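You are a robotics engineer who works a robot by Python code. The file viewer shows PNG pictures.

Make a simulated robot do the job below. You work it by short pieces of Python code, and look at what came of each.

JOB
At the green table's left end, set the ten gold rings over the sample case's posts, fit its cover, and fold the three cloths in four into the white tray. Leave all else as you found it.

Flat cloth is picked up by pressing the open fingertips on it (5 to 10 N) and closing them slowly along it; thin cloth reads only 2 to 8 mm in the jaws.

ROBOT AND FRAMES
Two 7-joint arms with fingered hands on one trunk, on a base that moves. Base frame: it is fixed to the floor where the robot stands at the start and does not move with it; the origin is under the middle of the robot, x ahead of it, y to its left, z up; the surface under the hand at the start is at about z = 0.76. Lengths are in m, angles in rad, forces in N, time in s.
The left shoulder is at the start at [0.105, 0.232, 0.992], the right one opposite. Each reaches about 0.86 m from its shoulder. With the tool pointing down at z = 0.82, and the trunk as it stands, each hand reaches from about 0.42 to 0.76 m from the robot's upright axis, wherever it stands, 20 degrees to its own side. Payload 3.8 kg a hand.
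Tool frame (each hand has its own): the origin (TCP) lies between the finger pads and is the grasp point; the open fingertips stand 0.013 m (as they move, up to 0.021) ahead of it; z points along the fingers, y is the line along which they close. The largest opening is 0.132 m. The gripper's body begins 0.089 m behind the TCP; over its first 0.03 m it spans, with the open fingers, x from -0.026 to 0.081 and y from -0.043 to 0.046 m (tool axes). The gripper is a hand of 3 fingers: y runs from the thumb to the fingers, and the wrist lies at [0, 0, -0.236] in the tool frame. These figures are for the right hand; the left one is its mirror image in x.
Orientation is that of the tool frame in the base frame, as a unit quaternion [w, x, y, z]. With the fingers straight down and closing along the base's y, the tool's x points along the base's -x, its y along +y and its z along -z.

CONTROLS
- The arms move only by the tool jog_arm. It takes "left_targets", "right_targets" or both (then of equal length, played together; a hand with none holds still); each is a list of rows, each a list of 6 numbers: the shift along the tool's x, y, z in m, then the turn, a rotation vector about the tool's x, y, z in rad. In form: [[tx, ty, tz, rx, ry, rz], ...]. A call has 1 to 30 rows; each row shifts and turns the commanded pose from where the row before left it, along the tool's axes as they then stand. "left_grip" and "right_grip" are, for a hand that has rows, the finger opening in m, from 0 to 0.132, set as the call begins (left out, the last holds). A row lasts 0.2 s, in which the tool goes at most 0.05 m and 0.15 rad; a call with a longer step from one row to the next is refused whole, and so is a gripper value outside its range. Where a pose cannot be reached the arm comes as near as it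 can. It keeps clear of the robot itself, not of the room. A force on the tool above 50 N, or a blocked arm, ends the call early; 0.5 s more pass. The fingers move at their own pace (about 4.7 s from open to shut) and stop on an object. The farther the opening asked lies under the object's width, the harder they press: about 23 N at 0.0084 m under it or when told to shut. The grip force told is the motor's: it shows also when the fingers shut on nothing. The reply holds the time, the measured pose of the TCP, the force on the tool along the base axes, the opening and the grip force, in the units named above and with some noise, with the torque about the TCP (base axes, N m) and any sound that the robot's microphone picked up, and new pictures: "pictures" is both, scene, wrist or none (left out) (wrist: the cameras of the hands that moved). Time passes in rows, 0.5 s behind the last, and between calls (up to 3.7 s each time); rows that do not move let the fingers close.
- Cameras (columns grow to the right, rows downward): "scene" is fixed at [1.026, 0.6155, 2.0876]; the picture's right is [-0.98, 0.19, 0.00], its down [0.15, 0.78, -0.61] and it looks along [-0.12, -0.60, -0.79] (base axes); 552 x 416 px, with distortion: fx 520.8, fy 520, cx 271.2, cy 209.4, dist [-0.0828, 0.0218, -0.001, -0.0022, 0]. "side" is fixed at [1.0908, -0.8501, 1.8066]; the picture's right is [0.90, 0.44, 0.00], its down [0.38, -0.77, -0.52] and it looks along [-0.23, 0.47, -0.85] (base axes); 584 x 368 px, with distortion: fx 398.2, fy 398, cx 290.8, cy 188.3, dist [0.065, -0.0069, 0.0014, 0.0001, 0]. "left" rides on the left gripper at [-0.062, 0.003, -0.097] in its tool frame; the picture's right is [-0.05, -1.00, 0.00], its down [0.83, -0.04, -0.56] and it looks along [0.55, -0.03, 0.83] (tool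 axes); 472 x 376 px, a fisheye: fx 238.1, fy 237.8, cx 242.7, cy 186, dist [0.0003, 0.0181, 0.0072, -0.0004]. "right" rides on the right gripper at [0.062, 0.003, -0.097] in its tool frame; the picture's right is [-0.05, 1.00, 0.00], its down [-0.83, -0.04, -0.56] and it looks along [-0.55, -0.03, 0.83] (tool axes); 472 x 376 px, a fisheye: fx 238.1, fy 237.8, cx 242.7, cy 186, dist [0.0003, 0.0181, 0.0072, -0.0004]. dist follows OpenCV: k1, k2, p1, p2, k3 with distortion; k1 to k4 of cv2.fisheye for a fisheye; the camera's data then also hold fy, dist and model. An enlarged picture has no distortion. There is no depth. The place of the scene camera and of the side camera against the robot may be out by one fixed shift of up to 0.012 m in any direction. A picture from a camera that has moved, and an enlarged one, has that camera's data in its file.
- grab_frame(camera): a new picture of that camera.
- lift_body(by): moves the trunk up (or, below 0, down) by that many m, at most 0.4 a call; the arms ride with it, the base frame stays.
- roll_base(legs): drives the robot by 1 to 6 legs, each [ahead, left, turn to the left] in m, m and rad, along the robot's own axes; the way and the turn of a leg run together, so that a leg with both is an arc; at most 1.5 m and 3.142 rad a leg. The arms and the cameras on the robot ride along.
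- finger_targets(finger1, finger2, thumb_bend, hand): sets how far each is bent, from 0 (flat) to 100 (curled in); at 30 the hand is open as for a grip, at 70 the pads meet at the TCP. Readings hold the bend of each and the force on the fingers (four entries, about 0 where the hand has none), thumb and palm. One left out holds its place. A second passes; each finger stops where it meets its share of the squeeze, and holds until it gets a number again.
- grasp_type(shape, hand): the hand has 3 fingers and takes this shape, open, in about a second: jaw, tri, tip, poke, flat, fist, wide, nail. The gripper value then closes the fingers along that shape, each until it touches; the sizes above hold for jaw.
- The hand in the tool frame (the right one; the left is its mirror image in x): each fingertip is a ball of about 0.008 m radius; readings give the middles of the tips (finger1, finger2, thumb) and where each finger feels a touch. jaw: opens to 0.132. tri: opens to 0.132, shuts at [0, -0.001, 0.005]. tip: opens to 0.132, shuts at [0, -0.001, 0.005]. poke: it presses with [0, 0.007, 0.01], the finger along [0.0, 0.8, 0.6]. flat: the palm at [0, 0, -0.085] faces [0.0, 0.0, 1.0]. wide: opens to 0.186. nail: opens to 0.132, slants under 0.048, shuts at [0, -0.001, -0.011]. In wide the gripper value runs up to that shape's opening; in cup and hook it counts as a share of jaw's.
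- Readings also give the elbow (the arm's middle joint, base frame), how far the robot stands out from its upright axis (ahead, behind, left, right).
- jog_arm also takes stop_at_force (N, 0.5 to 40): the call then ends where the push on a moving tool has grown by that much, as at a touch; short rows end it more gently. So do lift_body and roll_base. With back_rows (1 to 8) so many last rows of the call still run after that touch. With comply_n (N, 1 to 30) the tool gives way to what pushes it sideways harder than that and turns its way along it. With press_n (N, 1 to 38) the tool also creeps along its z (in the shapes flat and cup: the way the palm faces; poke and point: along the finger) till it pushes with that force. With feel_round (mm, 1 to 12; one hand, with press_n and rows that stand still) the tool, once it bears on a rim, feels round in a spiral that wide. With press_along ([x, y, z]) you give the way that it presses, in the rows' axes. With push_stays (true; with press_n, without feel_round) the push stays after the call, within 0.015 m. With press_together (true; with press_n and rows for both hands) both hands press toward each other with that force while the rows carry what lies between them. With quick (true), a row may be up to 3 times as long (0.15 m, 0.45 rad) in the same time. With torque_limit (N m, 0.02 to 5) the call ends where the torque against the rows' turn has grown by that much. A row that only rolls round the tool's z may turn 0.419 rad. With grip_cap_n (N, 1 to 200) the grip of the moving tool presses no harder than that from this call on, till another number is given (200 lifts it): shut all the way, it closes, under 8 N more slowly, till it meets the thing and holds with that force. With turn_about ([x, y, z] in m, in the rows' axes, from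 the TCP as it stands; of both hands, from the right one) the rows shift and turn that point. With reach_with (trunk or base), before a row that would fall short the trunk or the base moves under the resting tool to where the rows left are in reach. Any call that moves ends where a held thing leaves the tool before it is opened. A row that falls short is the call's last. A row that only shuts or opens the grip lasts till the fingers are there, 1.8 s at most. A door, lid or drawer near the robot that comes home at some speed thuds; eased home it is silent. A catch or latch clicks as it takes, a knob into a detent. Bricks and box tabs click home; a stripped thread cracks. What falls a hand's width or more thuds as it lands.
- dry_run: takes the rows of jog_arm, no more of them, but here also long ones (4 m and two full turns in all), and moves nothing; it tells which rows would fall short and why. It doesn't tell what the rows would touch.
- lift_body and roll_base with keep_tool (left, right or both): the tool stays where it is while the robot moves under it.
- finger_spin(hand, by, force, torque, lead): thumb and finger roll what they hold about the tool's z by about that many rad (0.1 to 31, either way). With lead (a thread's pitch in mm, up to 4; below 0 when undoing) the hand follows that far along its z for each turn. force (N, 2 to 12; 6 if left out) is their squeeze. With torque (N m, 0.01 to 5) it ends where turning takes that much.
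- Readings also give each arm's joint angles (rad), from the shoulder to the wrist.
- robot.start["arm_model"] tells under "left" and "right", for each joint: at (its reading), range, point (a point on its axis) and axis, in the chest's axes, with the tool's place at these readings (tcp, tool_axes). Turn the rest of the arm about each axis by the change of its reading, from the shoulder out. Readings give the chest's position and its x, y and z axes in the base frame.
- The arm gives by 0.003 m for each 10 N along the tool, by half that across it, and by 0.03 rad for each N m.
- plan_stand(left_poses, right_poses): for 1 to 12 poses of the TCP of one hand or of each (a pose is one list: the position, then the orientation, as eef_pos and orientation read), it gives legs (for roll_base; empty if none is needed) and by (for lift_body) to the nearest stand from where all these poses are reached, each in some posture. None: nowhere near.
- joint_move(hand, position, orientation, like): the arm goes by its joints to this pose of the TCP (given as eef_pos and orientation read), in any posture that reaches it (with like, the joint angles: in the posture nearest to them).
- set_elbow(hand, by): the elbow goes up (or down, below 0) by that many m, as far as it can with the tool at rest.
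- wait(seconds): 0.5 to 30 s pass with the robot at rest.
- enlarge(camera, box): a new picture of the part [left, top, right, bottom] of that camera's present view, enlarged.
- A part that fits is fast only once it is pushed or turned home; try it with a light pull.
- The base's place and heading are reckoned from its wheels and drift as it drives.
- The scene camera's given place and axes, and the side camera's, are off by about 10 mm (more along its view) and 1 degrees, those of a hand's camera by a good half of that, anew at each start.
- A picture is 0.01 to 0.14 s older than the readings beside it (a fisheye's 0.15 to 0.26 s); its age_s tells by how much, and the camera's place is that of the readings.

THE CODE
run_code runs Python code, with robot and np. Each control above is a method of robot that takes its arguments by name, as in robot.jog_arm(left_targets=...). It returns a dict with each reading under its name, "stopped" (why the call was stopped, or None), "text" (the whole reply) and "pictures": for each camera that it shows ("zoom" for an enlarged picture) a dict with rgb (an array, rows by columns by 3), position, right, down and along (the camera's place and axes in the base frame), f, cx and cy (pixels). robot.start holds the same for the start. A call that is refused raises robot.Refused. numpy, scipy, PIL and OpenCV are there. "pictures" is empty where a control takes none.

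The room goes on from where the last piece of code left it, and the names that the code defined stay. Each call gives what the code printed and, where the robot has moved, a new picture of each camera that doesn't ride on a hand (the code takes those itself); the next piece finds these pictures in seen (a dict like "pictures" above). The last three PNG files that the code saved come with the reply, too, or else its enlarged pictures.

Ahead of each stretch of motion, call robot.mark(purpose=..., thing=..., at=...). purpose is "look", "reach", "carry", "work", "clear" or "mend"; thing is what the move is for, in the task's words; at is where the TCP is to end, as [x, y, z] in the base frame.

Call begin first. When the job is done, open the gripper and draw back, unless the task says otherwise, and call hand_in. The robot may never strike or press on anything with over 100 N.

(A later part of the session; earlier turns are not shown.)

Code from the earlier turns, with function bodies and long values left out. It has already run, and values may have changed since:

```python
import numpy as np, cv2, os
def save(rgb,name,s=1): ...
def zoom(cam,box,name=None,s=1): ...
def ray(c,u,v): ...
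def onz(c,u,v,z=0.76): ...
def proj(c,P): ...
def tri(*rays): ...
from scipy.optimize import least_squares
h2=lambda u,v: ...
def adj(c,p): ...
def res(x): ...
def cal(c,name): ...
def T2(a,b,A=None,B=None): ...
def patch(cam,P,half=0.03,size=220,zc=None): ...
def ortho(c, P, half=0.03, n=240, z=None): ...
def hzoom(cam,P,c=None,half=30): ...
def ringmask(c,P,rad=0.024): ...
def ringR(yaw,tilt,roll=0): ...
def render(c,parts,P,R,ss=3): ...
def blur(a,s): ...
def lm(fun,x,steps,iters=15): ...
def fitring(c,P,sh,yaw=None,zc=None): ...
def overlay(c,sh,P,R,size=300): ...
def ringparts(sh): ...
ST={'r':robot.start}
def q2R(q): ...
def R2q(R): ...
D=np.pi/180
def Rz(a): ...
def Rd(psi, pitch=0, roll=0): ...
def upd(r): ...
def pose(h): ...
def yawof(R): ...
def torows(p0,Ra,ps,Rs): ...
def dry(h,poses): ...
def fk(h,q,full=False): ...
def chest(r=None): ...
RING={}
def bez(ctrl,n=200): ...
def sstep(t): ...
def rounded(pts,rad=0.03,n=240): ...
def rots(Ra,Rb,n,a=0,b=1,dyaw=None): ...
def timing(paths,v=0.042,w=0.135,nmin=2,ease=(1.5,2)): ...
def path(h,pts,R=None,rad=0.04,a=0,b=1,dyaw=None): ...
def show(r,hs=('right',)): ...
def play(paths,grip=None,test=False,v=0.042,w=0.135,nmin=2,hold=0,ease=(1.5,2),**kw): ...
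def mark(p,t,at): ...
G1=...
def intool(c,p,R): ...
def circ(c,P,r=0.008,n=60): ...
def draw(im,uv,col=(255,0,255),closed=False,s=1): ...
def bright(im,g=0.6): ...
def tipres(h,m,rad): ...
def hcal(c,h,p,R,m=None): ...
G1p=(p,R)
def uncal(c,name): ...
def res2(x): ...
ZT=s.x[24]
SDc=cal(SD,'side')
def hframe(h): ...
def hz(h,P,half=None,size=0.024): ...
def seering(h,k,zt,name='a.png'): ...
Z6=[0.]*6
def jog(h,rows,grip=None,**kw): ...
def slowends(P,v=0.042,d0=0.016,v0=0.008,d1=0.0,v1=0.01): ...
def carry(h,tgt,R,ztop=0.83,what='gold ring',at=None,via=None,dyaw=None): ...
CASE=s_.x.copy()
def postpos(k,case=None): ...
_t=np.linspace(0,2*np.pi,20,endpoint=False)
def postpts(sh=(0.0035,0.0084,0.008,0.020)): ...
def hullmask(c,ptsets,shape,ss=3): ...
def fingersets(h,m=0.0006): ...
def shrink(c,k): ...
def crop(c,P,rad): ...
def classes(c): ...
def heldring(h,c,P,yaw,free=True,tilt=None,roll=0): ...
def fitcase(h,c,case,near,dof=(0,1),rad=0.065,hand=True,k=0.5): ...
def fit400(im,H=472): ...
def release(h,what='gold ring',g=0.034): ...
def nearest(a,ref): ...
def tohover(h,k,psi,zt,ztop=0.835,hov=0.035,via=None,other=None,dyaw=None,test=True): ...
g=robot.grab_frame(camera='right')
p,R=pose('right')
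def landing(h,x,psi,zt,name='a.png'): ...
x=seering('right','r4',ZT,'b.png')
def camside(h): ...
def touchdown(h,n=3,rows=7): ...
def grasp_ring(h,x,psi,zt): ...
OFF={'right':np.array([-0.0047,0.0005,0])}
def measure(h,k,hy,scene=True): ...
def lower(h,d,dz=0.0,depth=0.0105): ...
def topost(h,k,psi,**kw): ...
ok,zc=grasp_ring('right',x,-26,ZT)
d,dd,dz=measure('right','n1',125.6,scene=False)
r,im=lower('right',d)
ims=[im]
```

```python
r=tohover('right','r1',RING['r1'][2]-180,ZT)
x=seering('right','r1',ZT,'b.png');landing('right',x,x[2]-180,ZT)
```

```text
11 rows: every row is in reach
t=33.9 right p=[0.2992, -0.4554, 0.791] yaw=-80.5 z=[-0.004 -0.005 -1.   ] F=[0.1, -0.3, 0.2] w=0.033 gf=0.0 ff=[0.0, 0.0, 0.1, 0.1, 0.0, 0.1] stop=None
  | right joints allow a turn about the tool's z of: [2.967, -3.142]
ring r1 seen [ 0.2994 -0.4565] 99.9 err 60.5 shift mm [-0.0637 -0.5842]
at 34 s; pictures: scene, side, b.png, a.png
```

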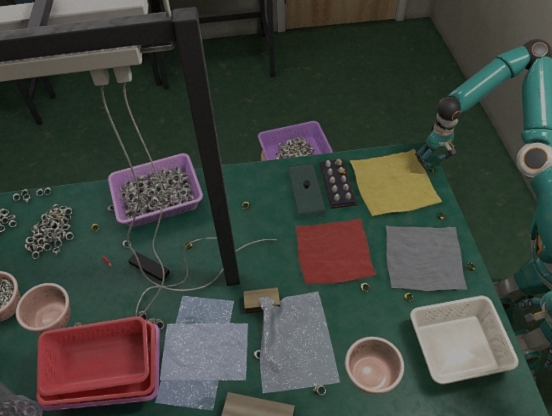

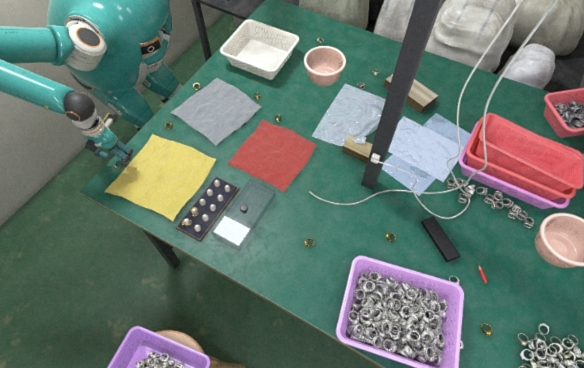

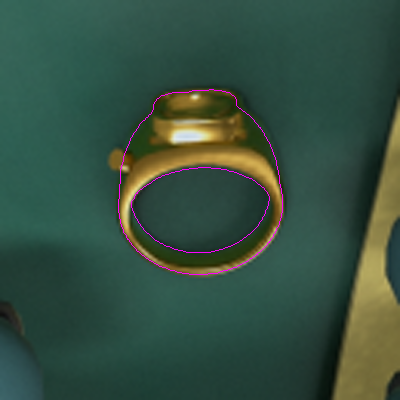

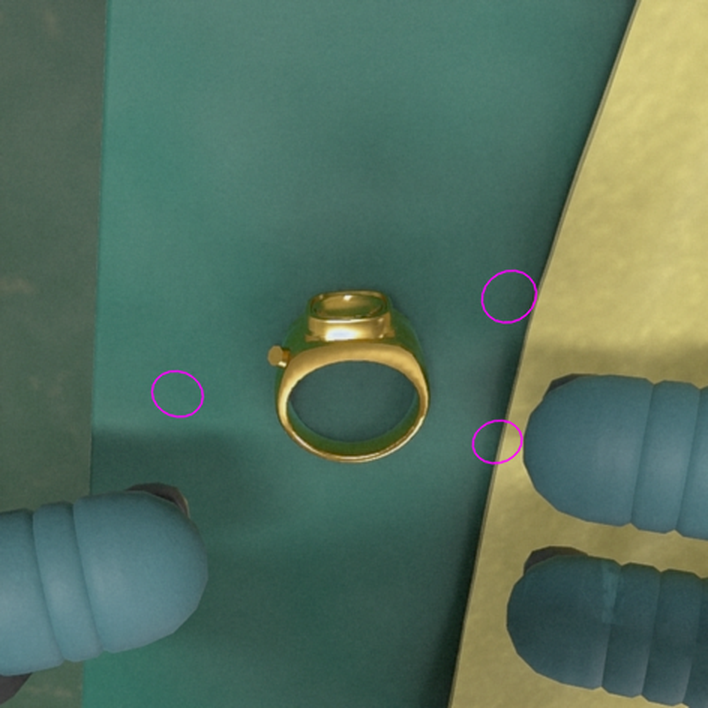

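```python
def grasp_ring(h,x,psi,zt,grip=None,yo=0.0012):
    R=Rd(psi);g=np.r_[x[:2],zt+0.0005]-R@np.array([-0.0008*camside(h),yo,0])
    mark('reach','gold ring',g-[0,0,0.0035])
    play({h:path(h,[g+[0,0,0.018],g],R,rad=0.015,b=0.6)},v=0.015,grip=None if grip is None else {h:grip})
    r=touchdown(h);zc=r[h+'_eef_pos'][2]+0.003
    r=jog(h,[Z6]*4,grip=0.0,press_n=3,grip_cap_n=5)
    print('table z',zc,'tips',r[h+'_fingertips'])
    ok=0.012<r[h+'_grip_width']<0.021 and r[h+'_grip_force']>3
    return ok,zc
OFF['right']=np.array([-0.005,0.0006,-0.0024])
ok,zc=grasp_ring('right',x,-80,ZT,grip=0.027,yo=0.002)
if ok:
    r=topost('right','n2',-49)
    d,dd,dz=measure('right','n2',131,scene=False)
```

```text
t=35.2 right p=[0.2975, -0.4567, 0.7562] yaw=-80.0 z=[-0.004  0.001 -1.   ] F=[0.4, -0.2, 1.4] w=0.0269 gf=0.0 ff=[0.1, 0.0, 0.0, 0.1, 0.0, 0.1] stop=None
  | right joints allow a turn about the tool's z of: [2.967, -3.142]
t=37.1 right p=[0.2979, -0.4567, 0.7552] yaw=-80.0 z=[-0.001 -0.002 -1.   ] F=[-0.2, -0.3, 4.0] w=0.027 gf=0.1 ff=[0.0, 0.0, 0.1, 0.0, 1.7, 0.0] stop=None
  | right joints allow a turn about the tool's z of: [2.967, -3.142]
t=38.8 right p=[0.2981, -0.4566, 0.7547] yaw=-80.0 z=[-0.003 -0.    -1.   ] F=[0.0, -0.3, 3.1] w=0.0168 gf=5.5 ff=[3.2, 1.4, 0.0, 0.0, 4.3, 0.0] stop=None
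  | right joints allow a turn about the tool's z of: [2.967, -3.142]
table z 0.7582 tips [[0.0116, 0.0168, -0.0111], [-0.0115, 0.0146, -0.0109], [0.0002, -0.0181, -0.0132]]
t=41.8 right p=[0.6085, -0.4638, 0.7998] yaw=-49.4 z=[ 0.003  0.005 -1.   ] F=[-0.1, -0.1, -0.2] w=0.0154 gf=3.9 ff=[2.9, 0.6, 0.0, 0.1, 3.3, 0.1] stop=None
  | right joints allow a turn about the tool's z of: [3.491, -2.443]
held ring in tool mm [ 1.6417  0.2445 -7.4946] yaw,tilt,roll [129.3647  11.9861   7.3543] 126
hand: case shift [-3.9148  0.4397 -2.4   ] 98 ring-post [-1.3507  0.5524]
at 42 s; pictures: scene, side, a.png
```

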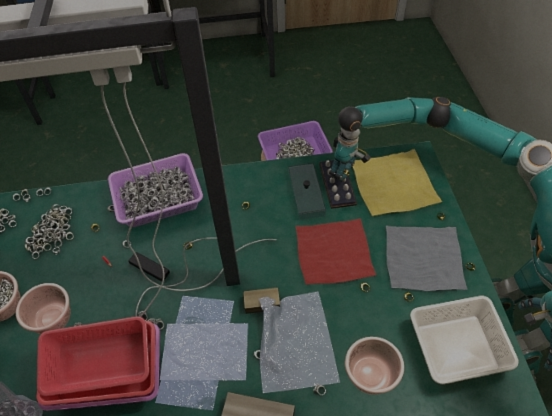

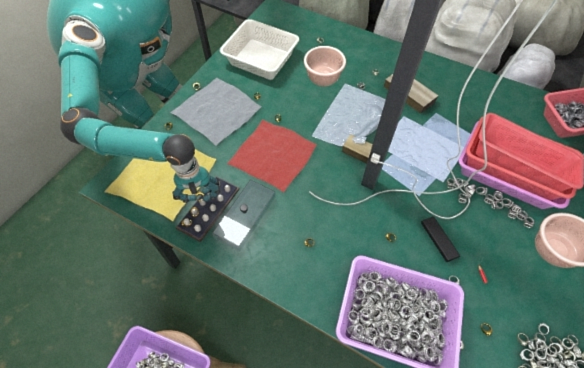

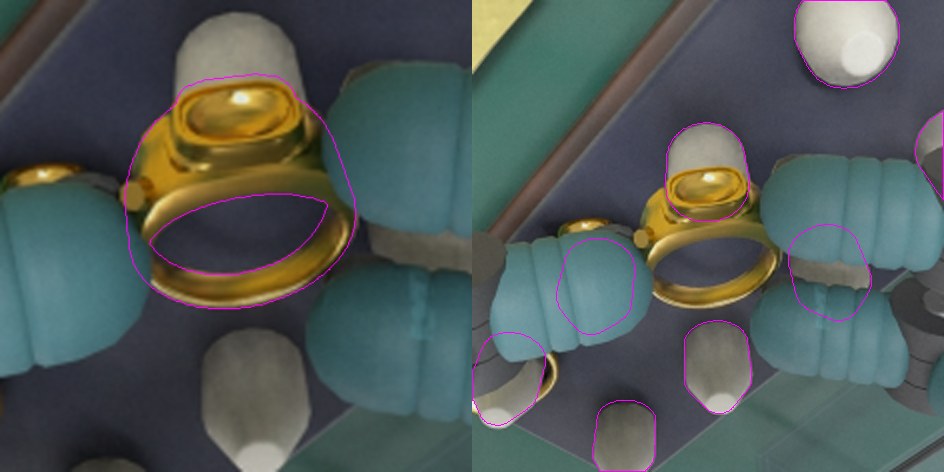

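```python
def finish(h,d,dz=0.0,g=0.034):
    r,im=lower(h,d,dz);ims=[im];ok=not r['stopped'] and abs(r[h+'_ft_force'][2])<2
    if ok: ims.append(release(h,g=g))
    save(np.hstack(ims),'c.png',1.1);return ok
if finish('right',d):
    r=tohover('right','r2',RING['r2'][2]-180,ZT)
    x=seering('right','r2',ZT+0.0015,'b.png');landing('right',x,x[2]-180,ZT)
```

```text
t=43.4 right p=[0.6094, -0.4641, 0.7751] yaw=-48.9 z=[ 0.002  0.005 -1.   ] F=[-0.1, -0.1, -0.1] w=0.0154 gf=3.9 ff=[2.5, 0.8, 0.0, 0.0, 3.0, 0.1] stop=None
  | right joints allow a turn about the tool's z of: [3.491, -2.443]
t=44.8 right p=[0.6093, -0.4643, 0.7753] yaw=-48.9 z=[ 0.002  0.005 -1.   ] F=[0.1, -0.1, 0.1] w=0.0328 gf=0.1 ff=[0.0, 0.0, 0.0, 0.1, 0.1, 0.1] stop=None
  | right joints allow a turn about the tool's z of: [3.491, -2.443]
12 rows: every row is in reach
t=47.8 right p=[0.348, -0.2585, 0.7891] yaw=-96.3 z=[-0.    -0.006 -1.   ] F=[0.0, 0.0, 0.2] w=0.0328 gf=0.1 ff=[0.0, 0.0, 0.1, 0.0, 0.0, 0.1] stop=None
  | right joints allow a turn about the tool's z of: [1.571, -4.363]
ring r2 seen [ 0.3493 -0.2578] 84.0 err 60.5 shift mm [1.7553 1.478 ]
at 48 s; pictures: scene, side, c.png, b.png, a.png
```

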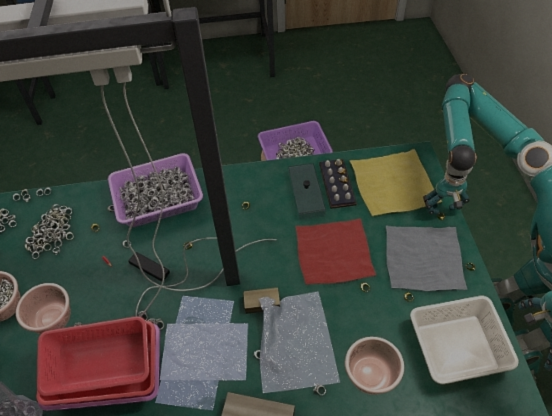

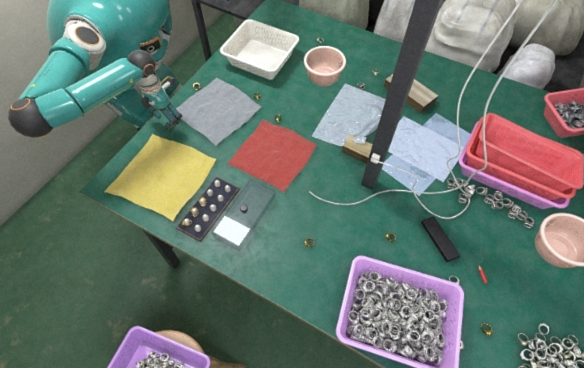

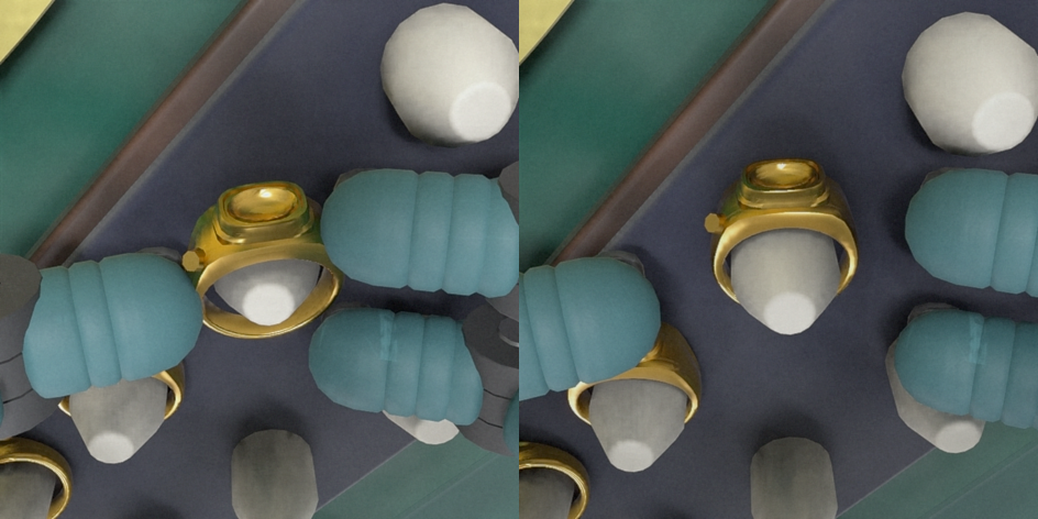

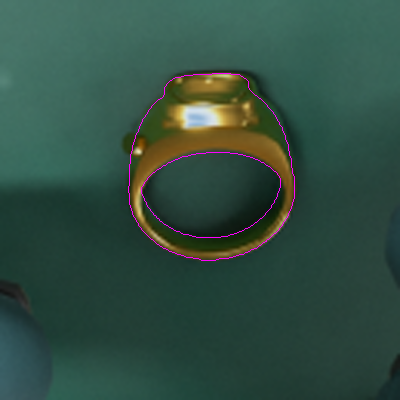

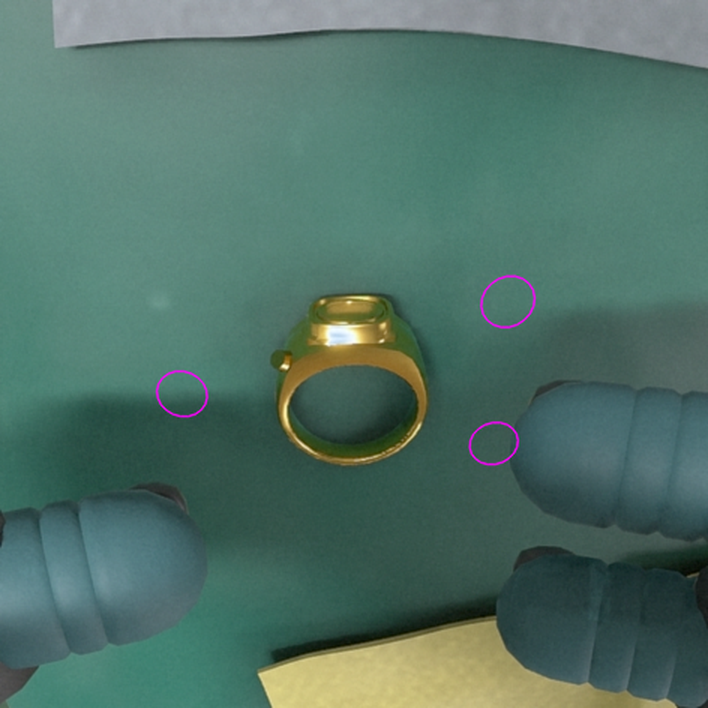

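```python
OFF['right']=np.array([-0.0045,0.0006,-0.0024])
ok,zc=grasp_ring('right',x,x[2]-180,ZT+0.0015)
if ok:
    r=topost('right','n3',-49)
    d,dd,dz=measure('right','n3',131,scene=False)
```

```text
t=49.1 right p=[0.3484, -0.257, 0.7575] yaw=-96.5 z=[-0.001  0.004 -1.   ] F=[-0.1, -0.2, 0.3] w=0.0328 gf=0.1 ff=[0.0, 0.0, 0.1, 0.0, 0.1, 0.0] stop=None
  | right joints allow a turn about the tool's z of: [1.571, -4.363]
t=50.6 right p=[0.3491, -0.2571, 0.754] yaw=-96.5 z=[ 0.     0.003 -1.   ] F=[-0.1, -0.1, 2.9] w=0.0333 gf=0.1 ff=[0.6, 0.9, 0.0, 0.1, 1.2, 0.1] stop=None
  | right joints allow a turn about the tool's z of: [1.571, -4.363]
t=52.6 right p=[0.3492, -0.257, 0.7536] yaw=-96.5 z=[ 0.     0.003 -1.   ] F=[0.6, 0.0, 3.0] w=0.0158 gf=4.3 ff=[3.1, 3.0, 0.0, 0.0, 5.0, 0.0] stop=None
  | right joints allow a turn about the tool's z of: [1.571, -4.363]
table z 0.757 tips [[0.0116, 0.0145, -0.0113], [-0.0124, 0.015, -0.0112], [-0.0001, -0.0189, -0.0119]]
t=55.9 right p=[0.6124, -0.4243, 0.7992] yaw=-49.0 z=[-0.001  0.003 -1.   ] F=[0.3, -0.1, 0.0] w=0.0148 gf=5.2 ff=[2.5, 1.8, 0.0, 0.0, 3.9, 0.0] stop=None
  | right joints allow a turn about the tool's z of: [3.491, -2.443]
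held ring in tool mm [ 0.2734  0.1752 -7.4991] yaw,tilt,roll [129.3704  11.9235   7.0577] 106
hand: case shift [-2.3878  0.4698 -2.4   ] 173 ring-post [-0.5643  1.7397]
at 56 s; pictures: scene, side, a.png
```

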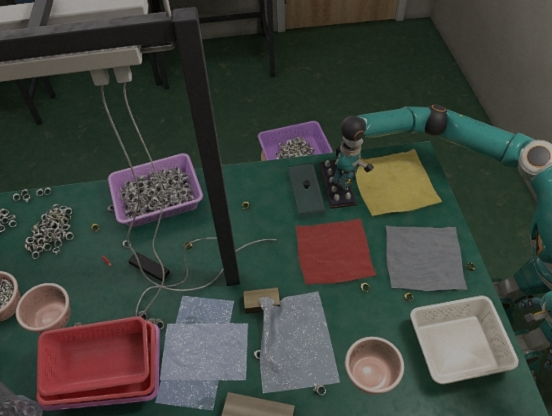

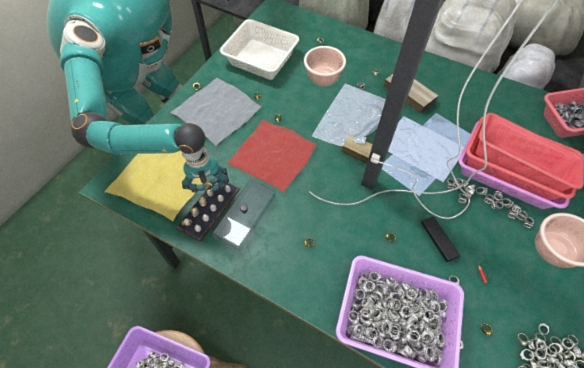

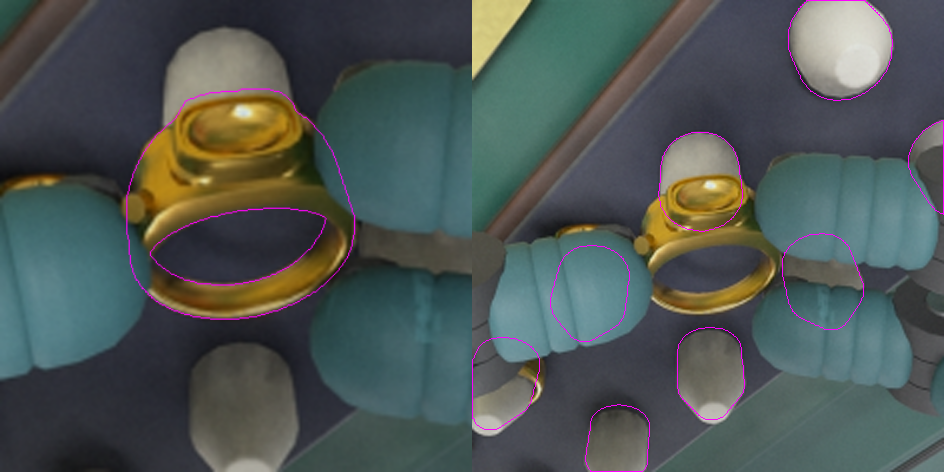

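```python
p,R=pose('right');z=hz('right',p,80);c0=CASE.copy();c0[:3]+=OFF['right']
xc4,e,o,_=fitcase('right',z,c0,postpos('n3'),dof=(0,1,2,3),rad=0.1);print((xc4-CASE)*1000,e,(postpos('n3',xc4)-postpos('n3'))*1000)
if finish('right',d):
    r=tohover('right','r5',RING['r5'][2]-180,ZT+0.002)
    if r:
        x=seering('right','r5',ZT+0.0015,'b.png');landing('right',x,x[2]-180,ZT)
```

```text
[-3.057   1.0686 -0.5315  2.3674] 93.72764587402344 [-3.1479  1.0302 -0.5315]
t=57.4 right p=[0.6128, -0.4264, 0.7752] yaw=-49.0 z=[-0.002  0.001 -1.   ] F=[0.2, 0.2, 0.3] w=0.0148 gf=4.8 ff=[2.8, 1.9, 0.0, 0.0, 3.9, 0.0] stop=None
  | right joints allow a turn about the tool's z of: [3.491, -2.443]
t=58.8 right p=[0.6128, -0.4266, 0.7754] yaw=-49.0 z=[-0.002  0.001 -1.   ] F=[0.2, -0.1, 0.2] w=0.0322 gf=0.1 ff=[0.0, 0.0, 0.0, 0.0, 0.0, 0.0] stop=None
  | right joints allow a turn about the tool's z of: [3.491, -2.443]
15 rows: every row is in reach
t=62.3 right p=[0.3335, -0.0642, 0.7909] yaw=-56.3 z=[ 0.001  0.002 -1.   ] F=[0.2, 0.1, 0.3] w=0.0322 gf=0.1 ff=[0.1, 0.0, 0.0, 0.0, 0.1, 0.0] stop=None
  | right joints allow a turn about the tool's z of: [1.571, -4.363]
ring r5 seen [ 0.336  -0.0604] 122.9 err 41.1 shift mm [0.6655 2.6991]
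at 62 s; pictures: scene, side, c.png, b.png, a.png
```

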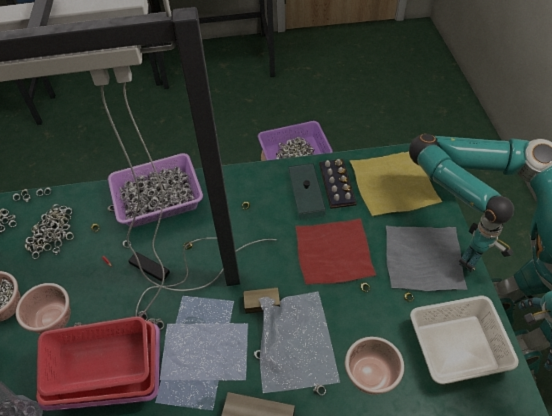

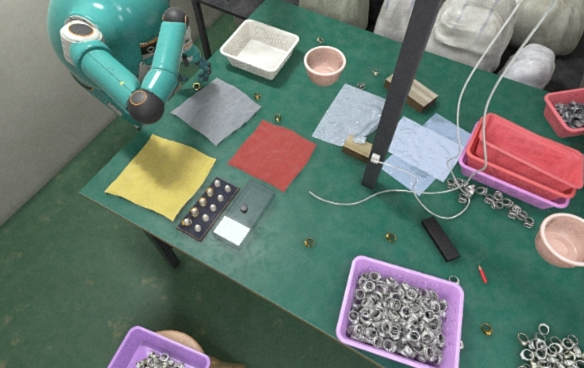

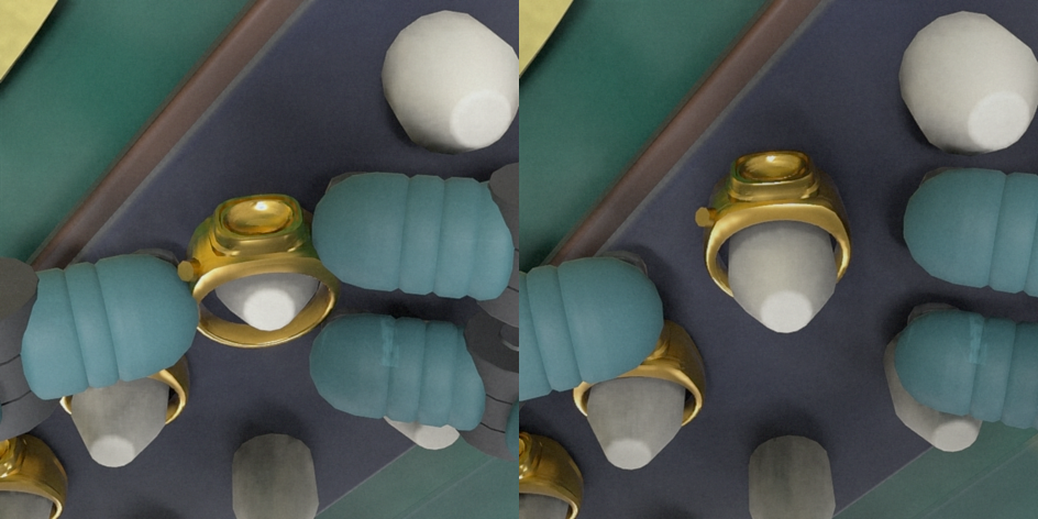

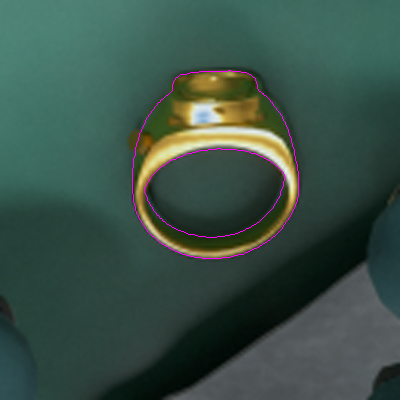

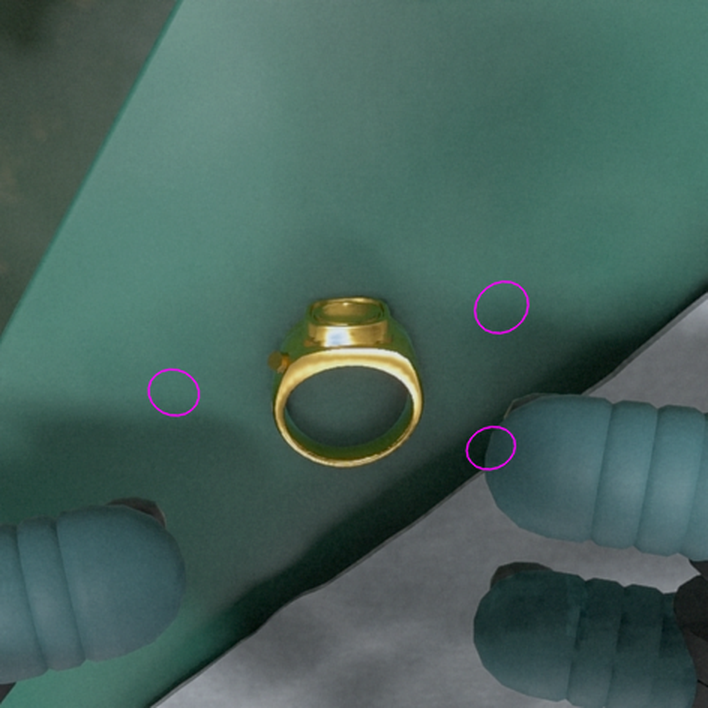

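```python
OFF['right']=np.array([-0.003,0.001,-0.001])
ok,zc=grasp_ring('right',x,-49,ZT+0.002,grip=0.027,yo=0.0018)
if ok:
    r=topost('right','n4',-49)
    d,dd,dz=measure('right','n4',125,scene=False)
```

```text
t=63.5 right p=[0.3341, -0.061, 0.7576] yaw=-49.2 z=[ 0.001  0.002 -1.   ] F=[0.2, -0.1, 0.3] w=0.0265 gf=0.1 ff=[0.0, 0.0, 0.0, 0.0, 0.0, 0.1] stop=None
  | right joints allow a turn about the tool's z of: [1.745, -4.189]
t=65.0 right p=[0.3343, -0.0612, 0.7534] yaw=-49.2 z=[ 0.002 -0.001 -1.   ] F=[-0.2, -0.5, 3.0] w=0.0269 gf=0.1 ff=[0.0, 0.1, 0.0, 0.0, 1.8, 0.0] stop=None
  | right joints allow a turn about the tool's z of: [1.745, -4.189]
t=66.6 right p=[0.3345, -0.061, 0.7534] yaw=-49.2 z=[ 0.002 -0.001 -1.   ] F=[0.6, 0.1, 2.8] w=0.0162 gf=4.8 ff=[2.5, 2.0, 0.0, 0.1, 4.9, 0.1] stop=None
  | right joints allow a turn about the tool's z of: [1.745, -4.189]
table z 0.7564 tips [[0.0118, 0.0154, -0.0107], [-0.0125, 0.0158, -0.011], [-0.0003, -0.018, -0.0124]]
t=70.2 right p=[0.6151, -0.3892, 0.8004] yaw=-49.2 z=[-0.002 -0.004 -1.   ] F=[-0.1, 0.0, 0.1] w=0.0155 gf=4.6 ff=[2.3, 1.8, 0.0, 0.0, 3.6, 0.0] stop=None
  | right joints allow a turn about the tool's z of: [3.316, -2.618]
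held ring in tool mm [ 0.8941  0.4814 -7.5032] yaw,tilt,roll [125.2578  13.0813   6.0606] 201
hand: case shift [-2.6392  0.2932 -1.    ] 57 ring-post [-0.2296  0.514 ]
at 70 s; pictures: scene, side, a.png
```

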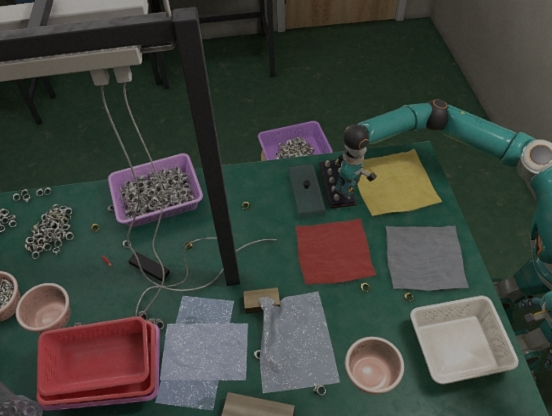

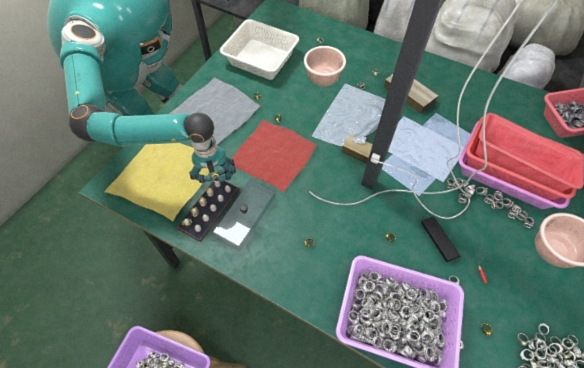

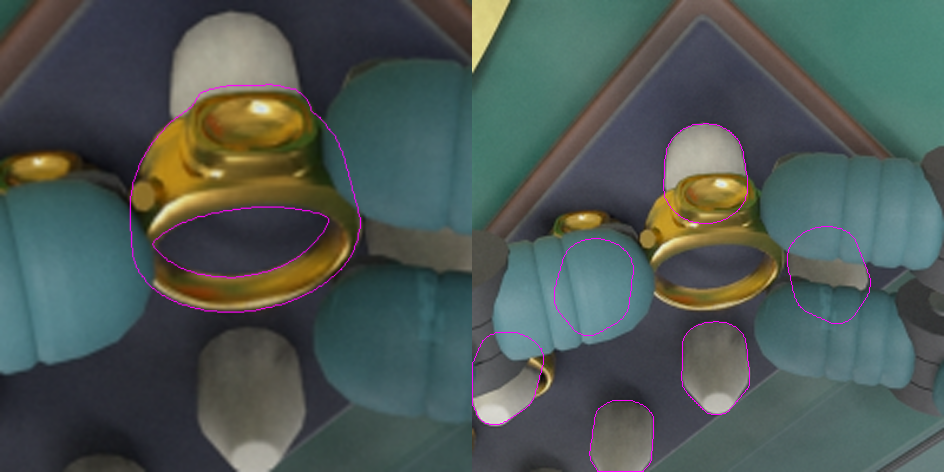

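```python
finish('right',d)
zt1=cal(zoom('scene',[400,285,530,390],'a.png',2),'scene');zt2=cal(zoom('side',[212,12,312,85],'b.png',2),'side')
```

```text
t=71.8 right p=[0.6157, -0.3889, 0.7758] yaw=-49.2 z=[ 0.    -0.004 -1.   ] F=[-0.1, -0.1, 0.1] w=0.0155 gf=4.6 ff=[2.2, 1.8, 0.1, 0.0, 3.5, 0.0] stop=None
  | right joints allow a turn about the tool's z of: [3.316, -2.618]
t=73.2 right p=[0.6158, -0.3888, 0.7762] yaw=-49.2 z=[ 0.    -0.004 -1.   ] F=[0.1, -0.1, 0.1] w=0.0323 gf=0.0 ff=[0.1, 0.0, 0.1, 0.1, 0.0, 0.0] stop=None
  | right joints allow a turn about the tool's z of: [3.316, -2.618]
at 73 s; pictures: scene, side, c.png, a.png, b.png
```

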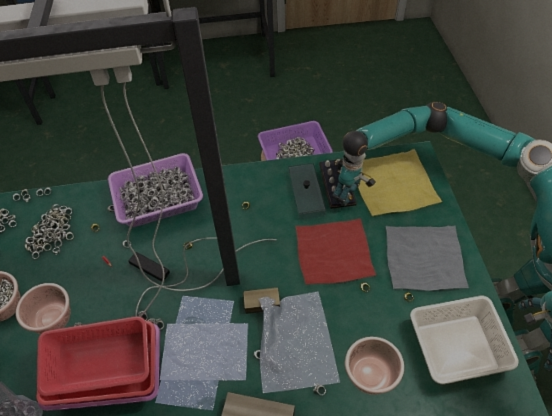

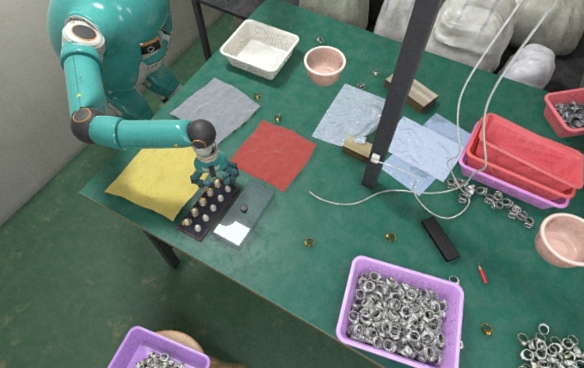

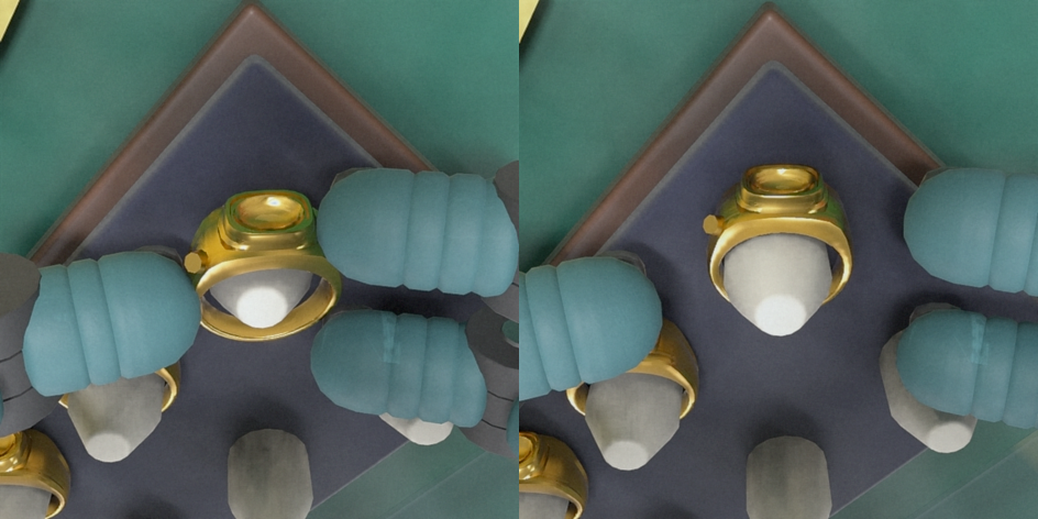

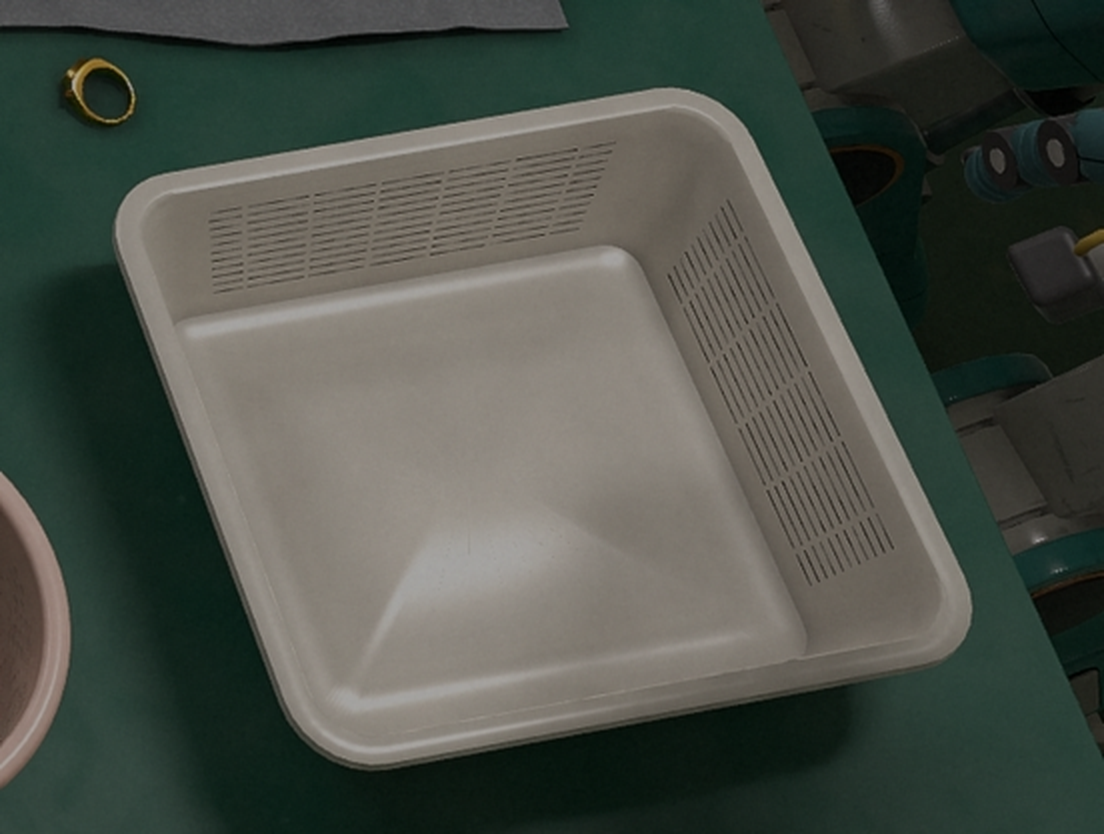

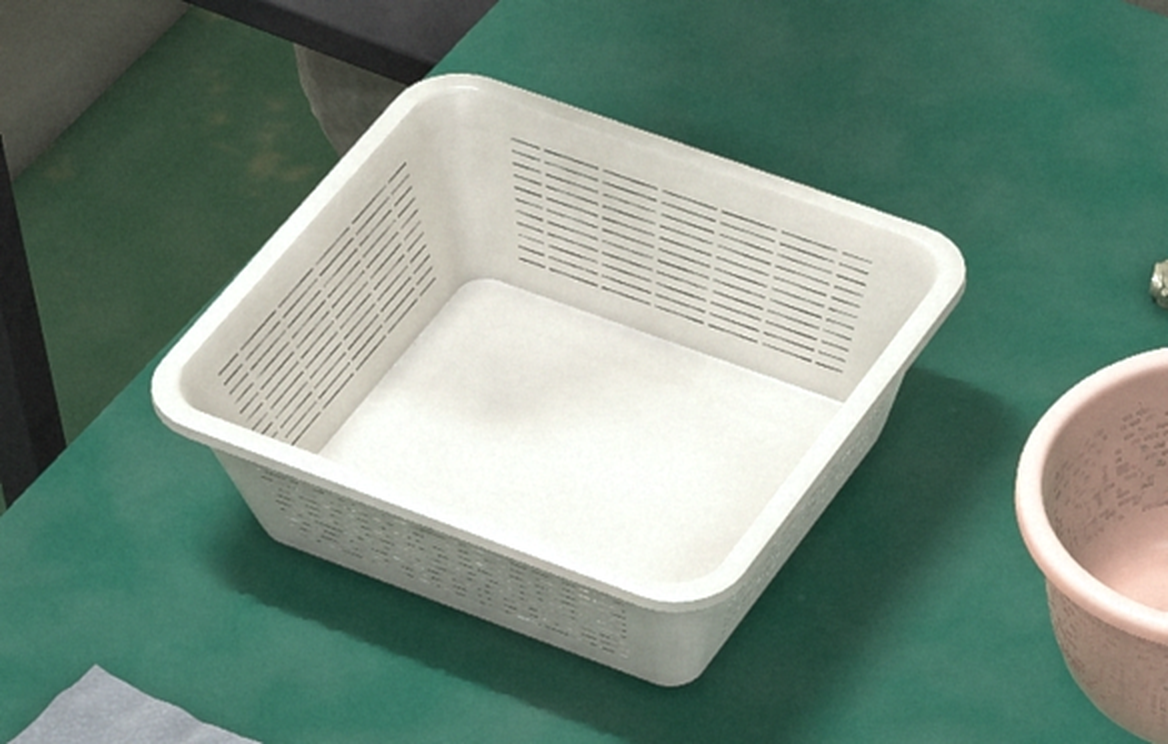

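```python
e1={'y-':[(200,168),(620,92)],'x-':[(760,150),(950,540)],'y+':[(450,755),(900,668)],'x+':[(135,290),(270,660)]}
e2={'y-':[(210,432),(620,594)],'x-':[(180,342),(390,104)],'y+':[(530,88),(900,218)],'x+':[(940,310),(760,555)]}
def trres(x):
    r=[];Rm=Rz(x[2]).T
    for c,E in((zt1,e1),(zt2,e2)):
        for k,pts in E.items():
            for uv in pts:
                q=Rm@(onz(c,*h2(*uv),x[5])-[x[0],x[1],0]);i='xy'.index(k[0]);r.append(q[i]-(1 if k[1]=='+' else -1)*x[3+i])
    return r
s_=least_squares(trres,[0.47,0.17,0,0.11,0.11,0.825]);TRAY=s_.x;print(TRAY,np.abs(s_.fun).max())
for uv in[(625,248),(176,322),(335,715),(808,655)]:print(Rz(TRAY[2]).T@(onz(zt1,*h2(*uv),0.759)-[TRAY[0],TRAY[1],0]))
# knuckles in the tool frame from the first hover picture
gT=intool(hcal(G1,'right',*G1p),*G1p)
for nm,uv,xx in[('f1 pip',(884,401),0.0125+0.0105),('th pip',(150,481),0.011)]:
    o,d_=ray(gT,*h2(*uv));print(nm,o+d_*(xx-o[0])/d_[0])
for psi_ in(-54,-62,-70):
    R=Rd(psi_);g=np.r_[RING['r6'][:2],0.752]
    for t in([0.0125,0.066,-0.043],[0.0125,0.05,-0.072],[0.07,0,-0.089]):
        q=Rz(TRAY[2]).T@(g+R@np.array(t)-[TRAY[0],TRAY[1],0]);dd_=np.abs(q[:2])-(TRAY[3:5]-0.022);print(psi_,t,'z',round(q[2],3),'outside rim by',round(np.linalg.norm(np.maximum(dd_,0))-0.022,3))
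```

```text
[ 0.4745  0.1672 -0.0316  0.1155  0.1058  0.8253] 0.0021800360838459543
[-0.0857 -0.0763  0.759 ]
[ 0.0828 -0.0779  0.759 ]
[0.0784 0.0679 0.759 ]
[-0.0854  0.0765  0.759 ]
f1 pip [ 0.023   0.0571 -0.0517]
th pip [ 0.011  -0.0601 -0.0495]
-54 [0.0125, 0.066, -0.043] z 0.795 outside rim by 0.024
-54 [0.0125, 0.05, -0.072] z 0.824 outside rim by 0.026
-54 [0.07, 0, -0.089] z 0.841 outside rim by 0.008
-62 [0.0125, 0.066, -0.043] z 0.795 outside rim by 0.034
-62 [0.0125, 0.05, -0.072] z 0.824 outside rim by 0.033
-62 [0.07, 0, -0.089] z 0.841 outside rim by 0.003
-70 [0.0125, 0.066, -0.043] z 0.795 outside rim by 0.043
-70 [0.0125, 0.05, -0.072] z 0.824 outside rim by 0.04
-70 [0.07, 0, -0.089] z 0.841 outside rim by -0.001
at 73 s; pictures: none, as the robot has not moved
```

```python
r=tohover('right','r6',-57,ZT)
if r:
    x=seering('right','r6',ZT,'b.png');landing('right',x,x[2]-360,ZT)
```

```text
13 rows: every row is in reach
t=76.2 right p=[0.5471, -0.0046, 0.7911] yaw=-57.0 z=[-0.001 -0.002 -1.   ] F=[-0.2, -0.1, 0.2] w=0.0323 gf=0.0 ff=[0.0, 0.0, 0.0, 0.0, 0.1, 0.0] stop=None
  | right joints allow a turn about the tool's z of: [2.269, -3.665]
ring r6 seen [ 0.5473 -0.0034] 303.7 err 114.8 shift mm [-0.7984  1.2068]
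at 76 s; pictures: scene, side, b.png, a.png
```

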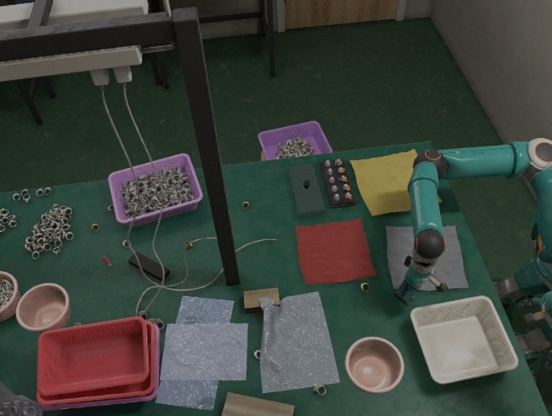

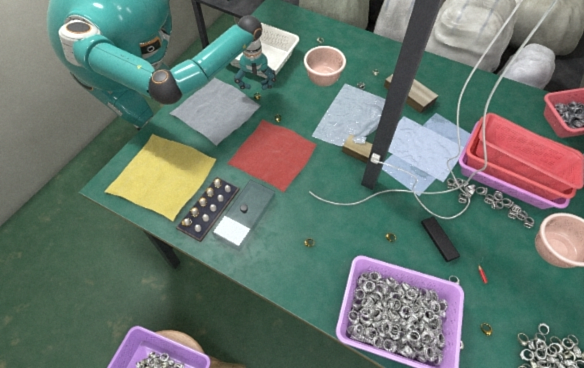

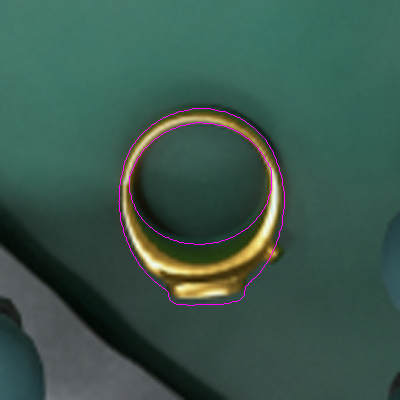

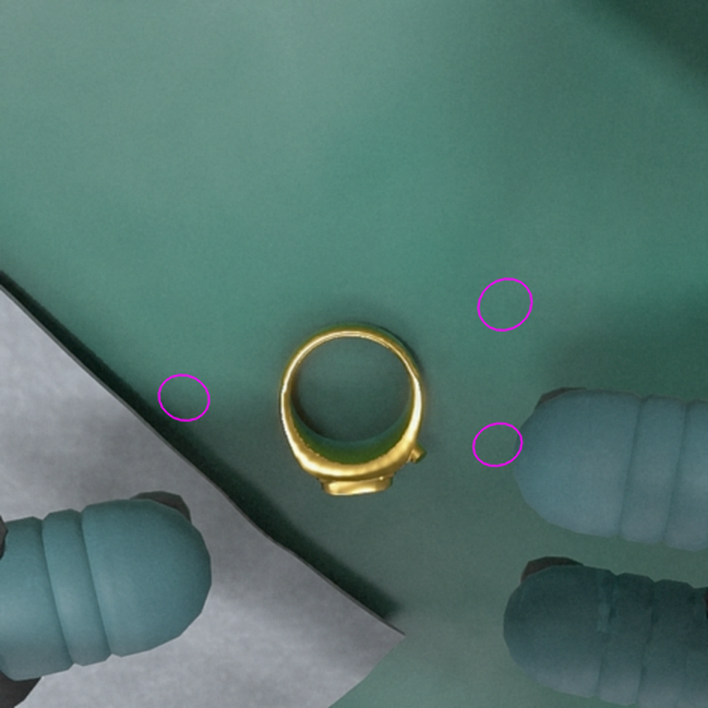

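```python
x=seering('right','r6',ZT-0.0015,'b.png')
OFF['right']=np.array([-0.0035,0.0006,-0.0018])
ok,zc=grasp_ring('right',x,-57,ZT-0.001,grip=0.029,yo=0.0008)
if ok:
    r=topost('right','f3',-49)
    d,dd,dz=measure('right','f3',311,scene=False)
```

```text
ring r6 seen [ 0.5476 -0.004 ] 303.9 err 101.4 shift mm [-0.4984  0.6641]
t=77.5 right p=[0.5463, -0.0037, 0.7559] yaw=-56.9 z=[ 0.002  0.008 -1.   ] F=[0.1, -0.3, 0.2] w=0.0286 gf=0.1 ff=[0.1, 0.0, 0.0, 0.0, 0.1, 0.0] stop=None
  | right joints allow a turn about the tool's z of: [2.269, -3.665]
t=79.1 right p=[0.5466, -0.004, 0.7509] yaw=-56.9 z=[ 0.002  0.008 -1.   ] F=[0.1, -0.3, 3.8] w=0.0287 gf=0.0 ff=[0.9, 0.7, 0.0, 0.0, 1.8, 0.0] stop=None
  | right joints allow a turn about the tool's z of: [2.269, -3.665]
t=81.3 right p=[0.5466, -0.0036, 0.7506] yaw=-56.9 z=[ 0.003  0.005 -1.   ] F=[0.0, -0.3, 3.7] w=0.0119 gf=4.9 ff=[0.9, 4.6, 0.1, 0.0, 4.8, 0.0] stop=None
  | right joints allow a turn about the tool's z of: [2.269, -3.665]
table z 0.7539 tips [[0.0121, 0.0062, -0.0124], [-0.0121, 0.018, -0.0104], [-0.0002, -0.0169, -0.0124]]
at 81 s; pictures: scene, side, b.png
```

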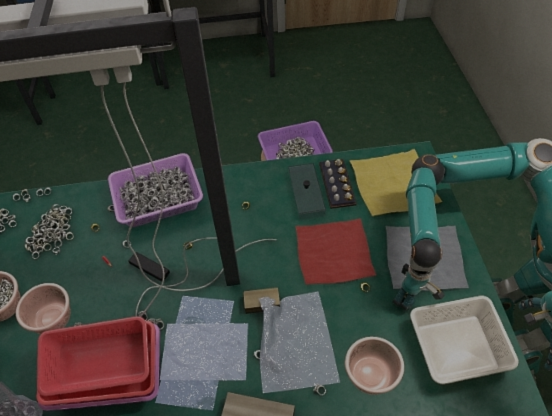

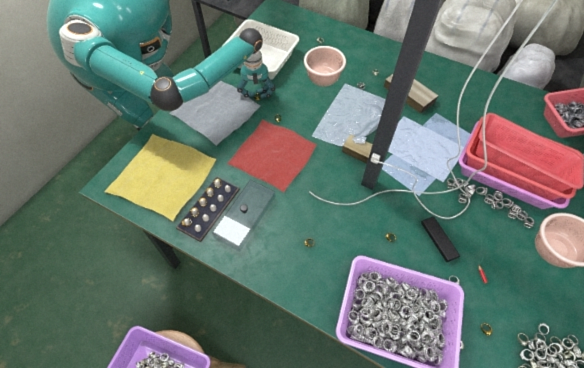

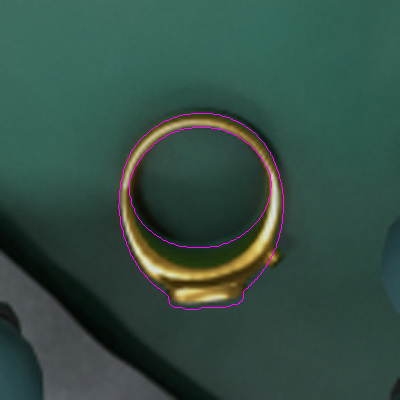

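```python
p,R=pose('right');z=hz('right',p+[0,0,0.007],60);save(bright(z['rgb'],0.8),'a.png',1.5);print(ST['r'].get('right_touch'))
xr,e,o1=heldring('right',z,p+R@np.array([0,0,-0.0075]),303*D);print(R.T@(np.r_[xr[:2],p[2]+0.0075]-p),xr[2:]/D,e);save(o1,'b.png')
uv=proj(SDc,p)[0]; zB=cal(zoom('side',[uv[0]-48,uv[1]-35,uv[0]+48,uv[1]+27]),'side');save(zB['rgb'],'c.png',1.5)
```

```text
[[0.0056, 0.0027, -0.0078], [-0.0105, 0.013, -0.0089], [-0.0031, -0.0128, -0.008]]
[-0.0054  0.001  -0.0075] [302.408   13.2579  -1.4008] 87.53334189179351
at 81 s; pictures: a.png, b.png, c.png
```

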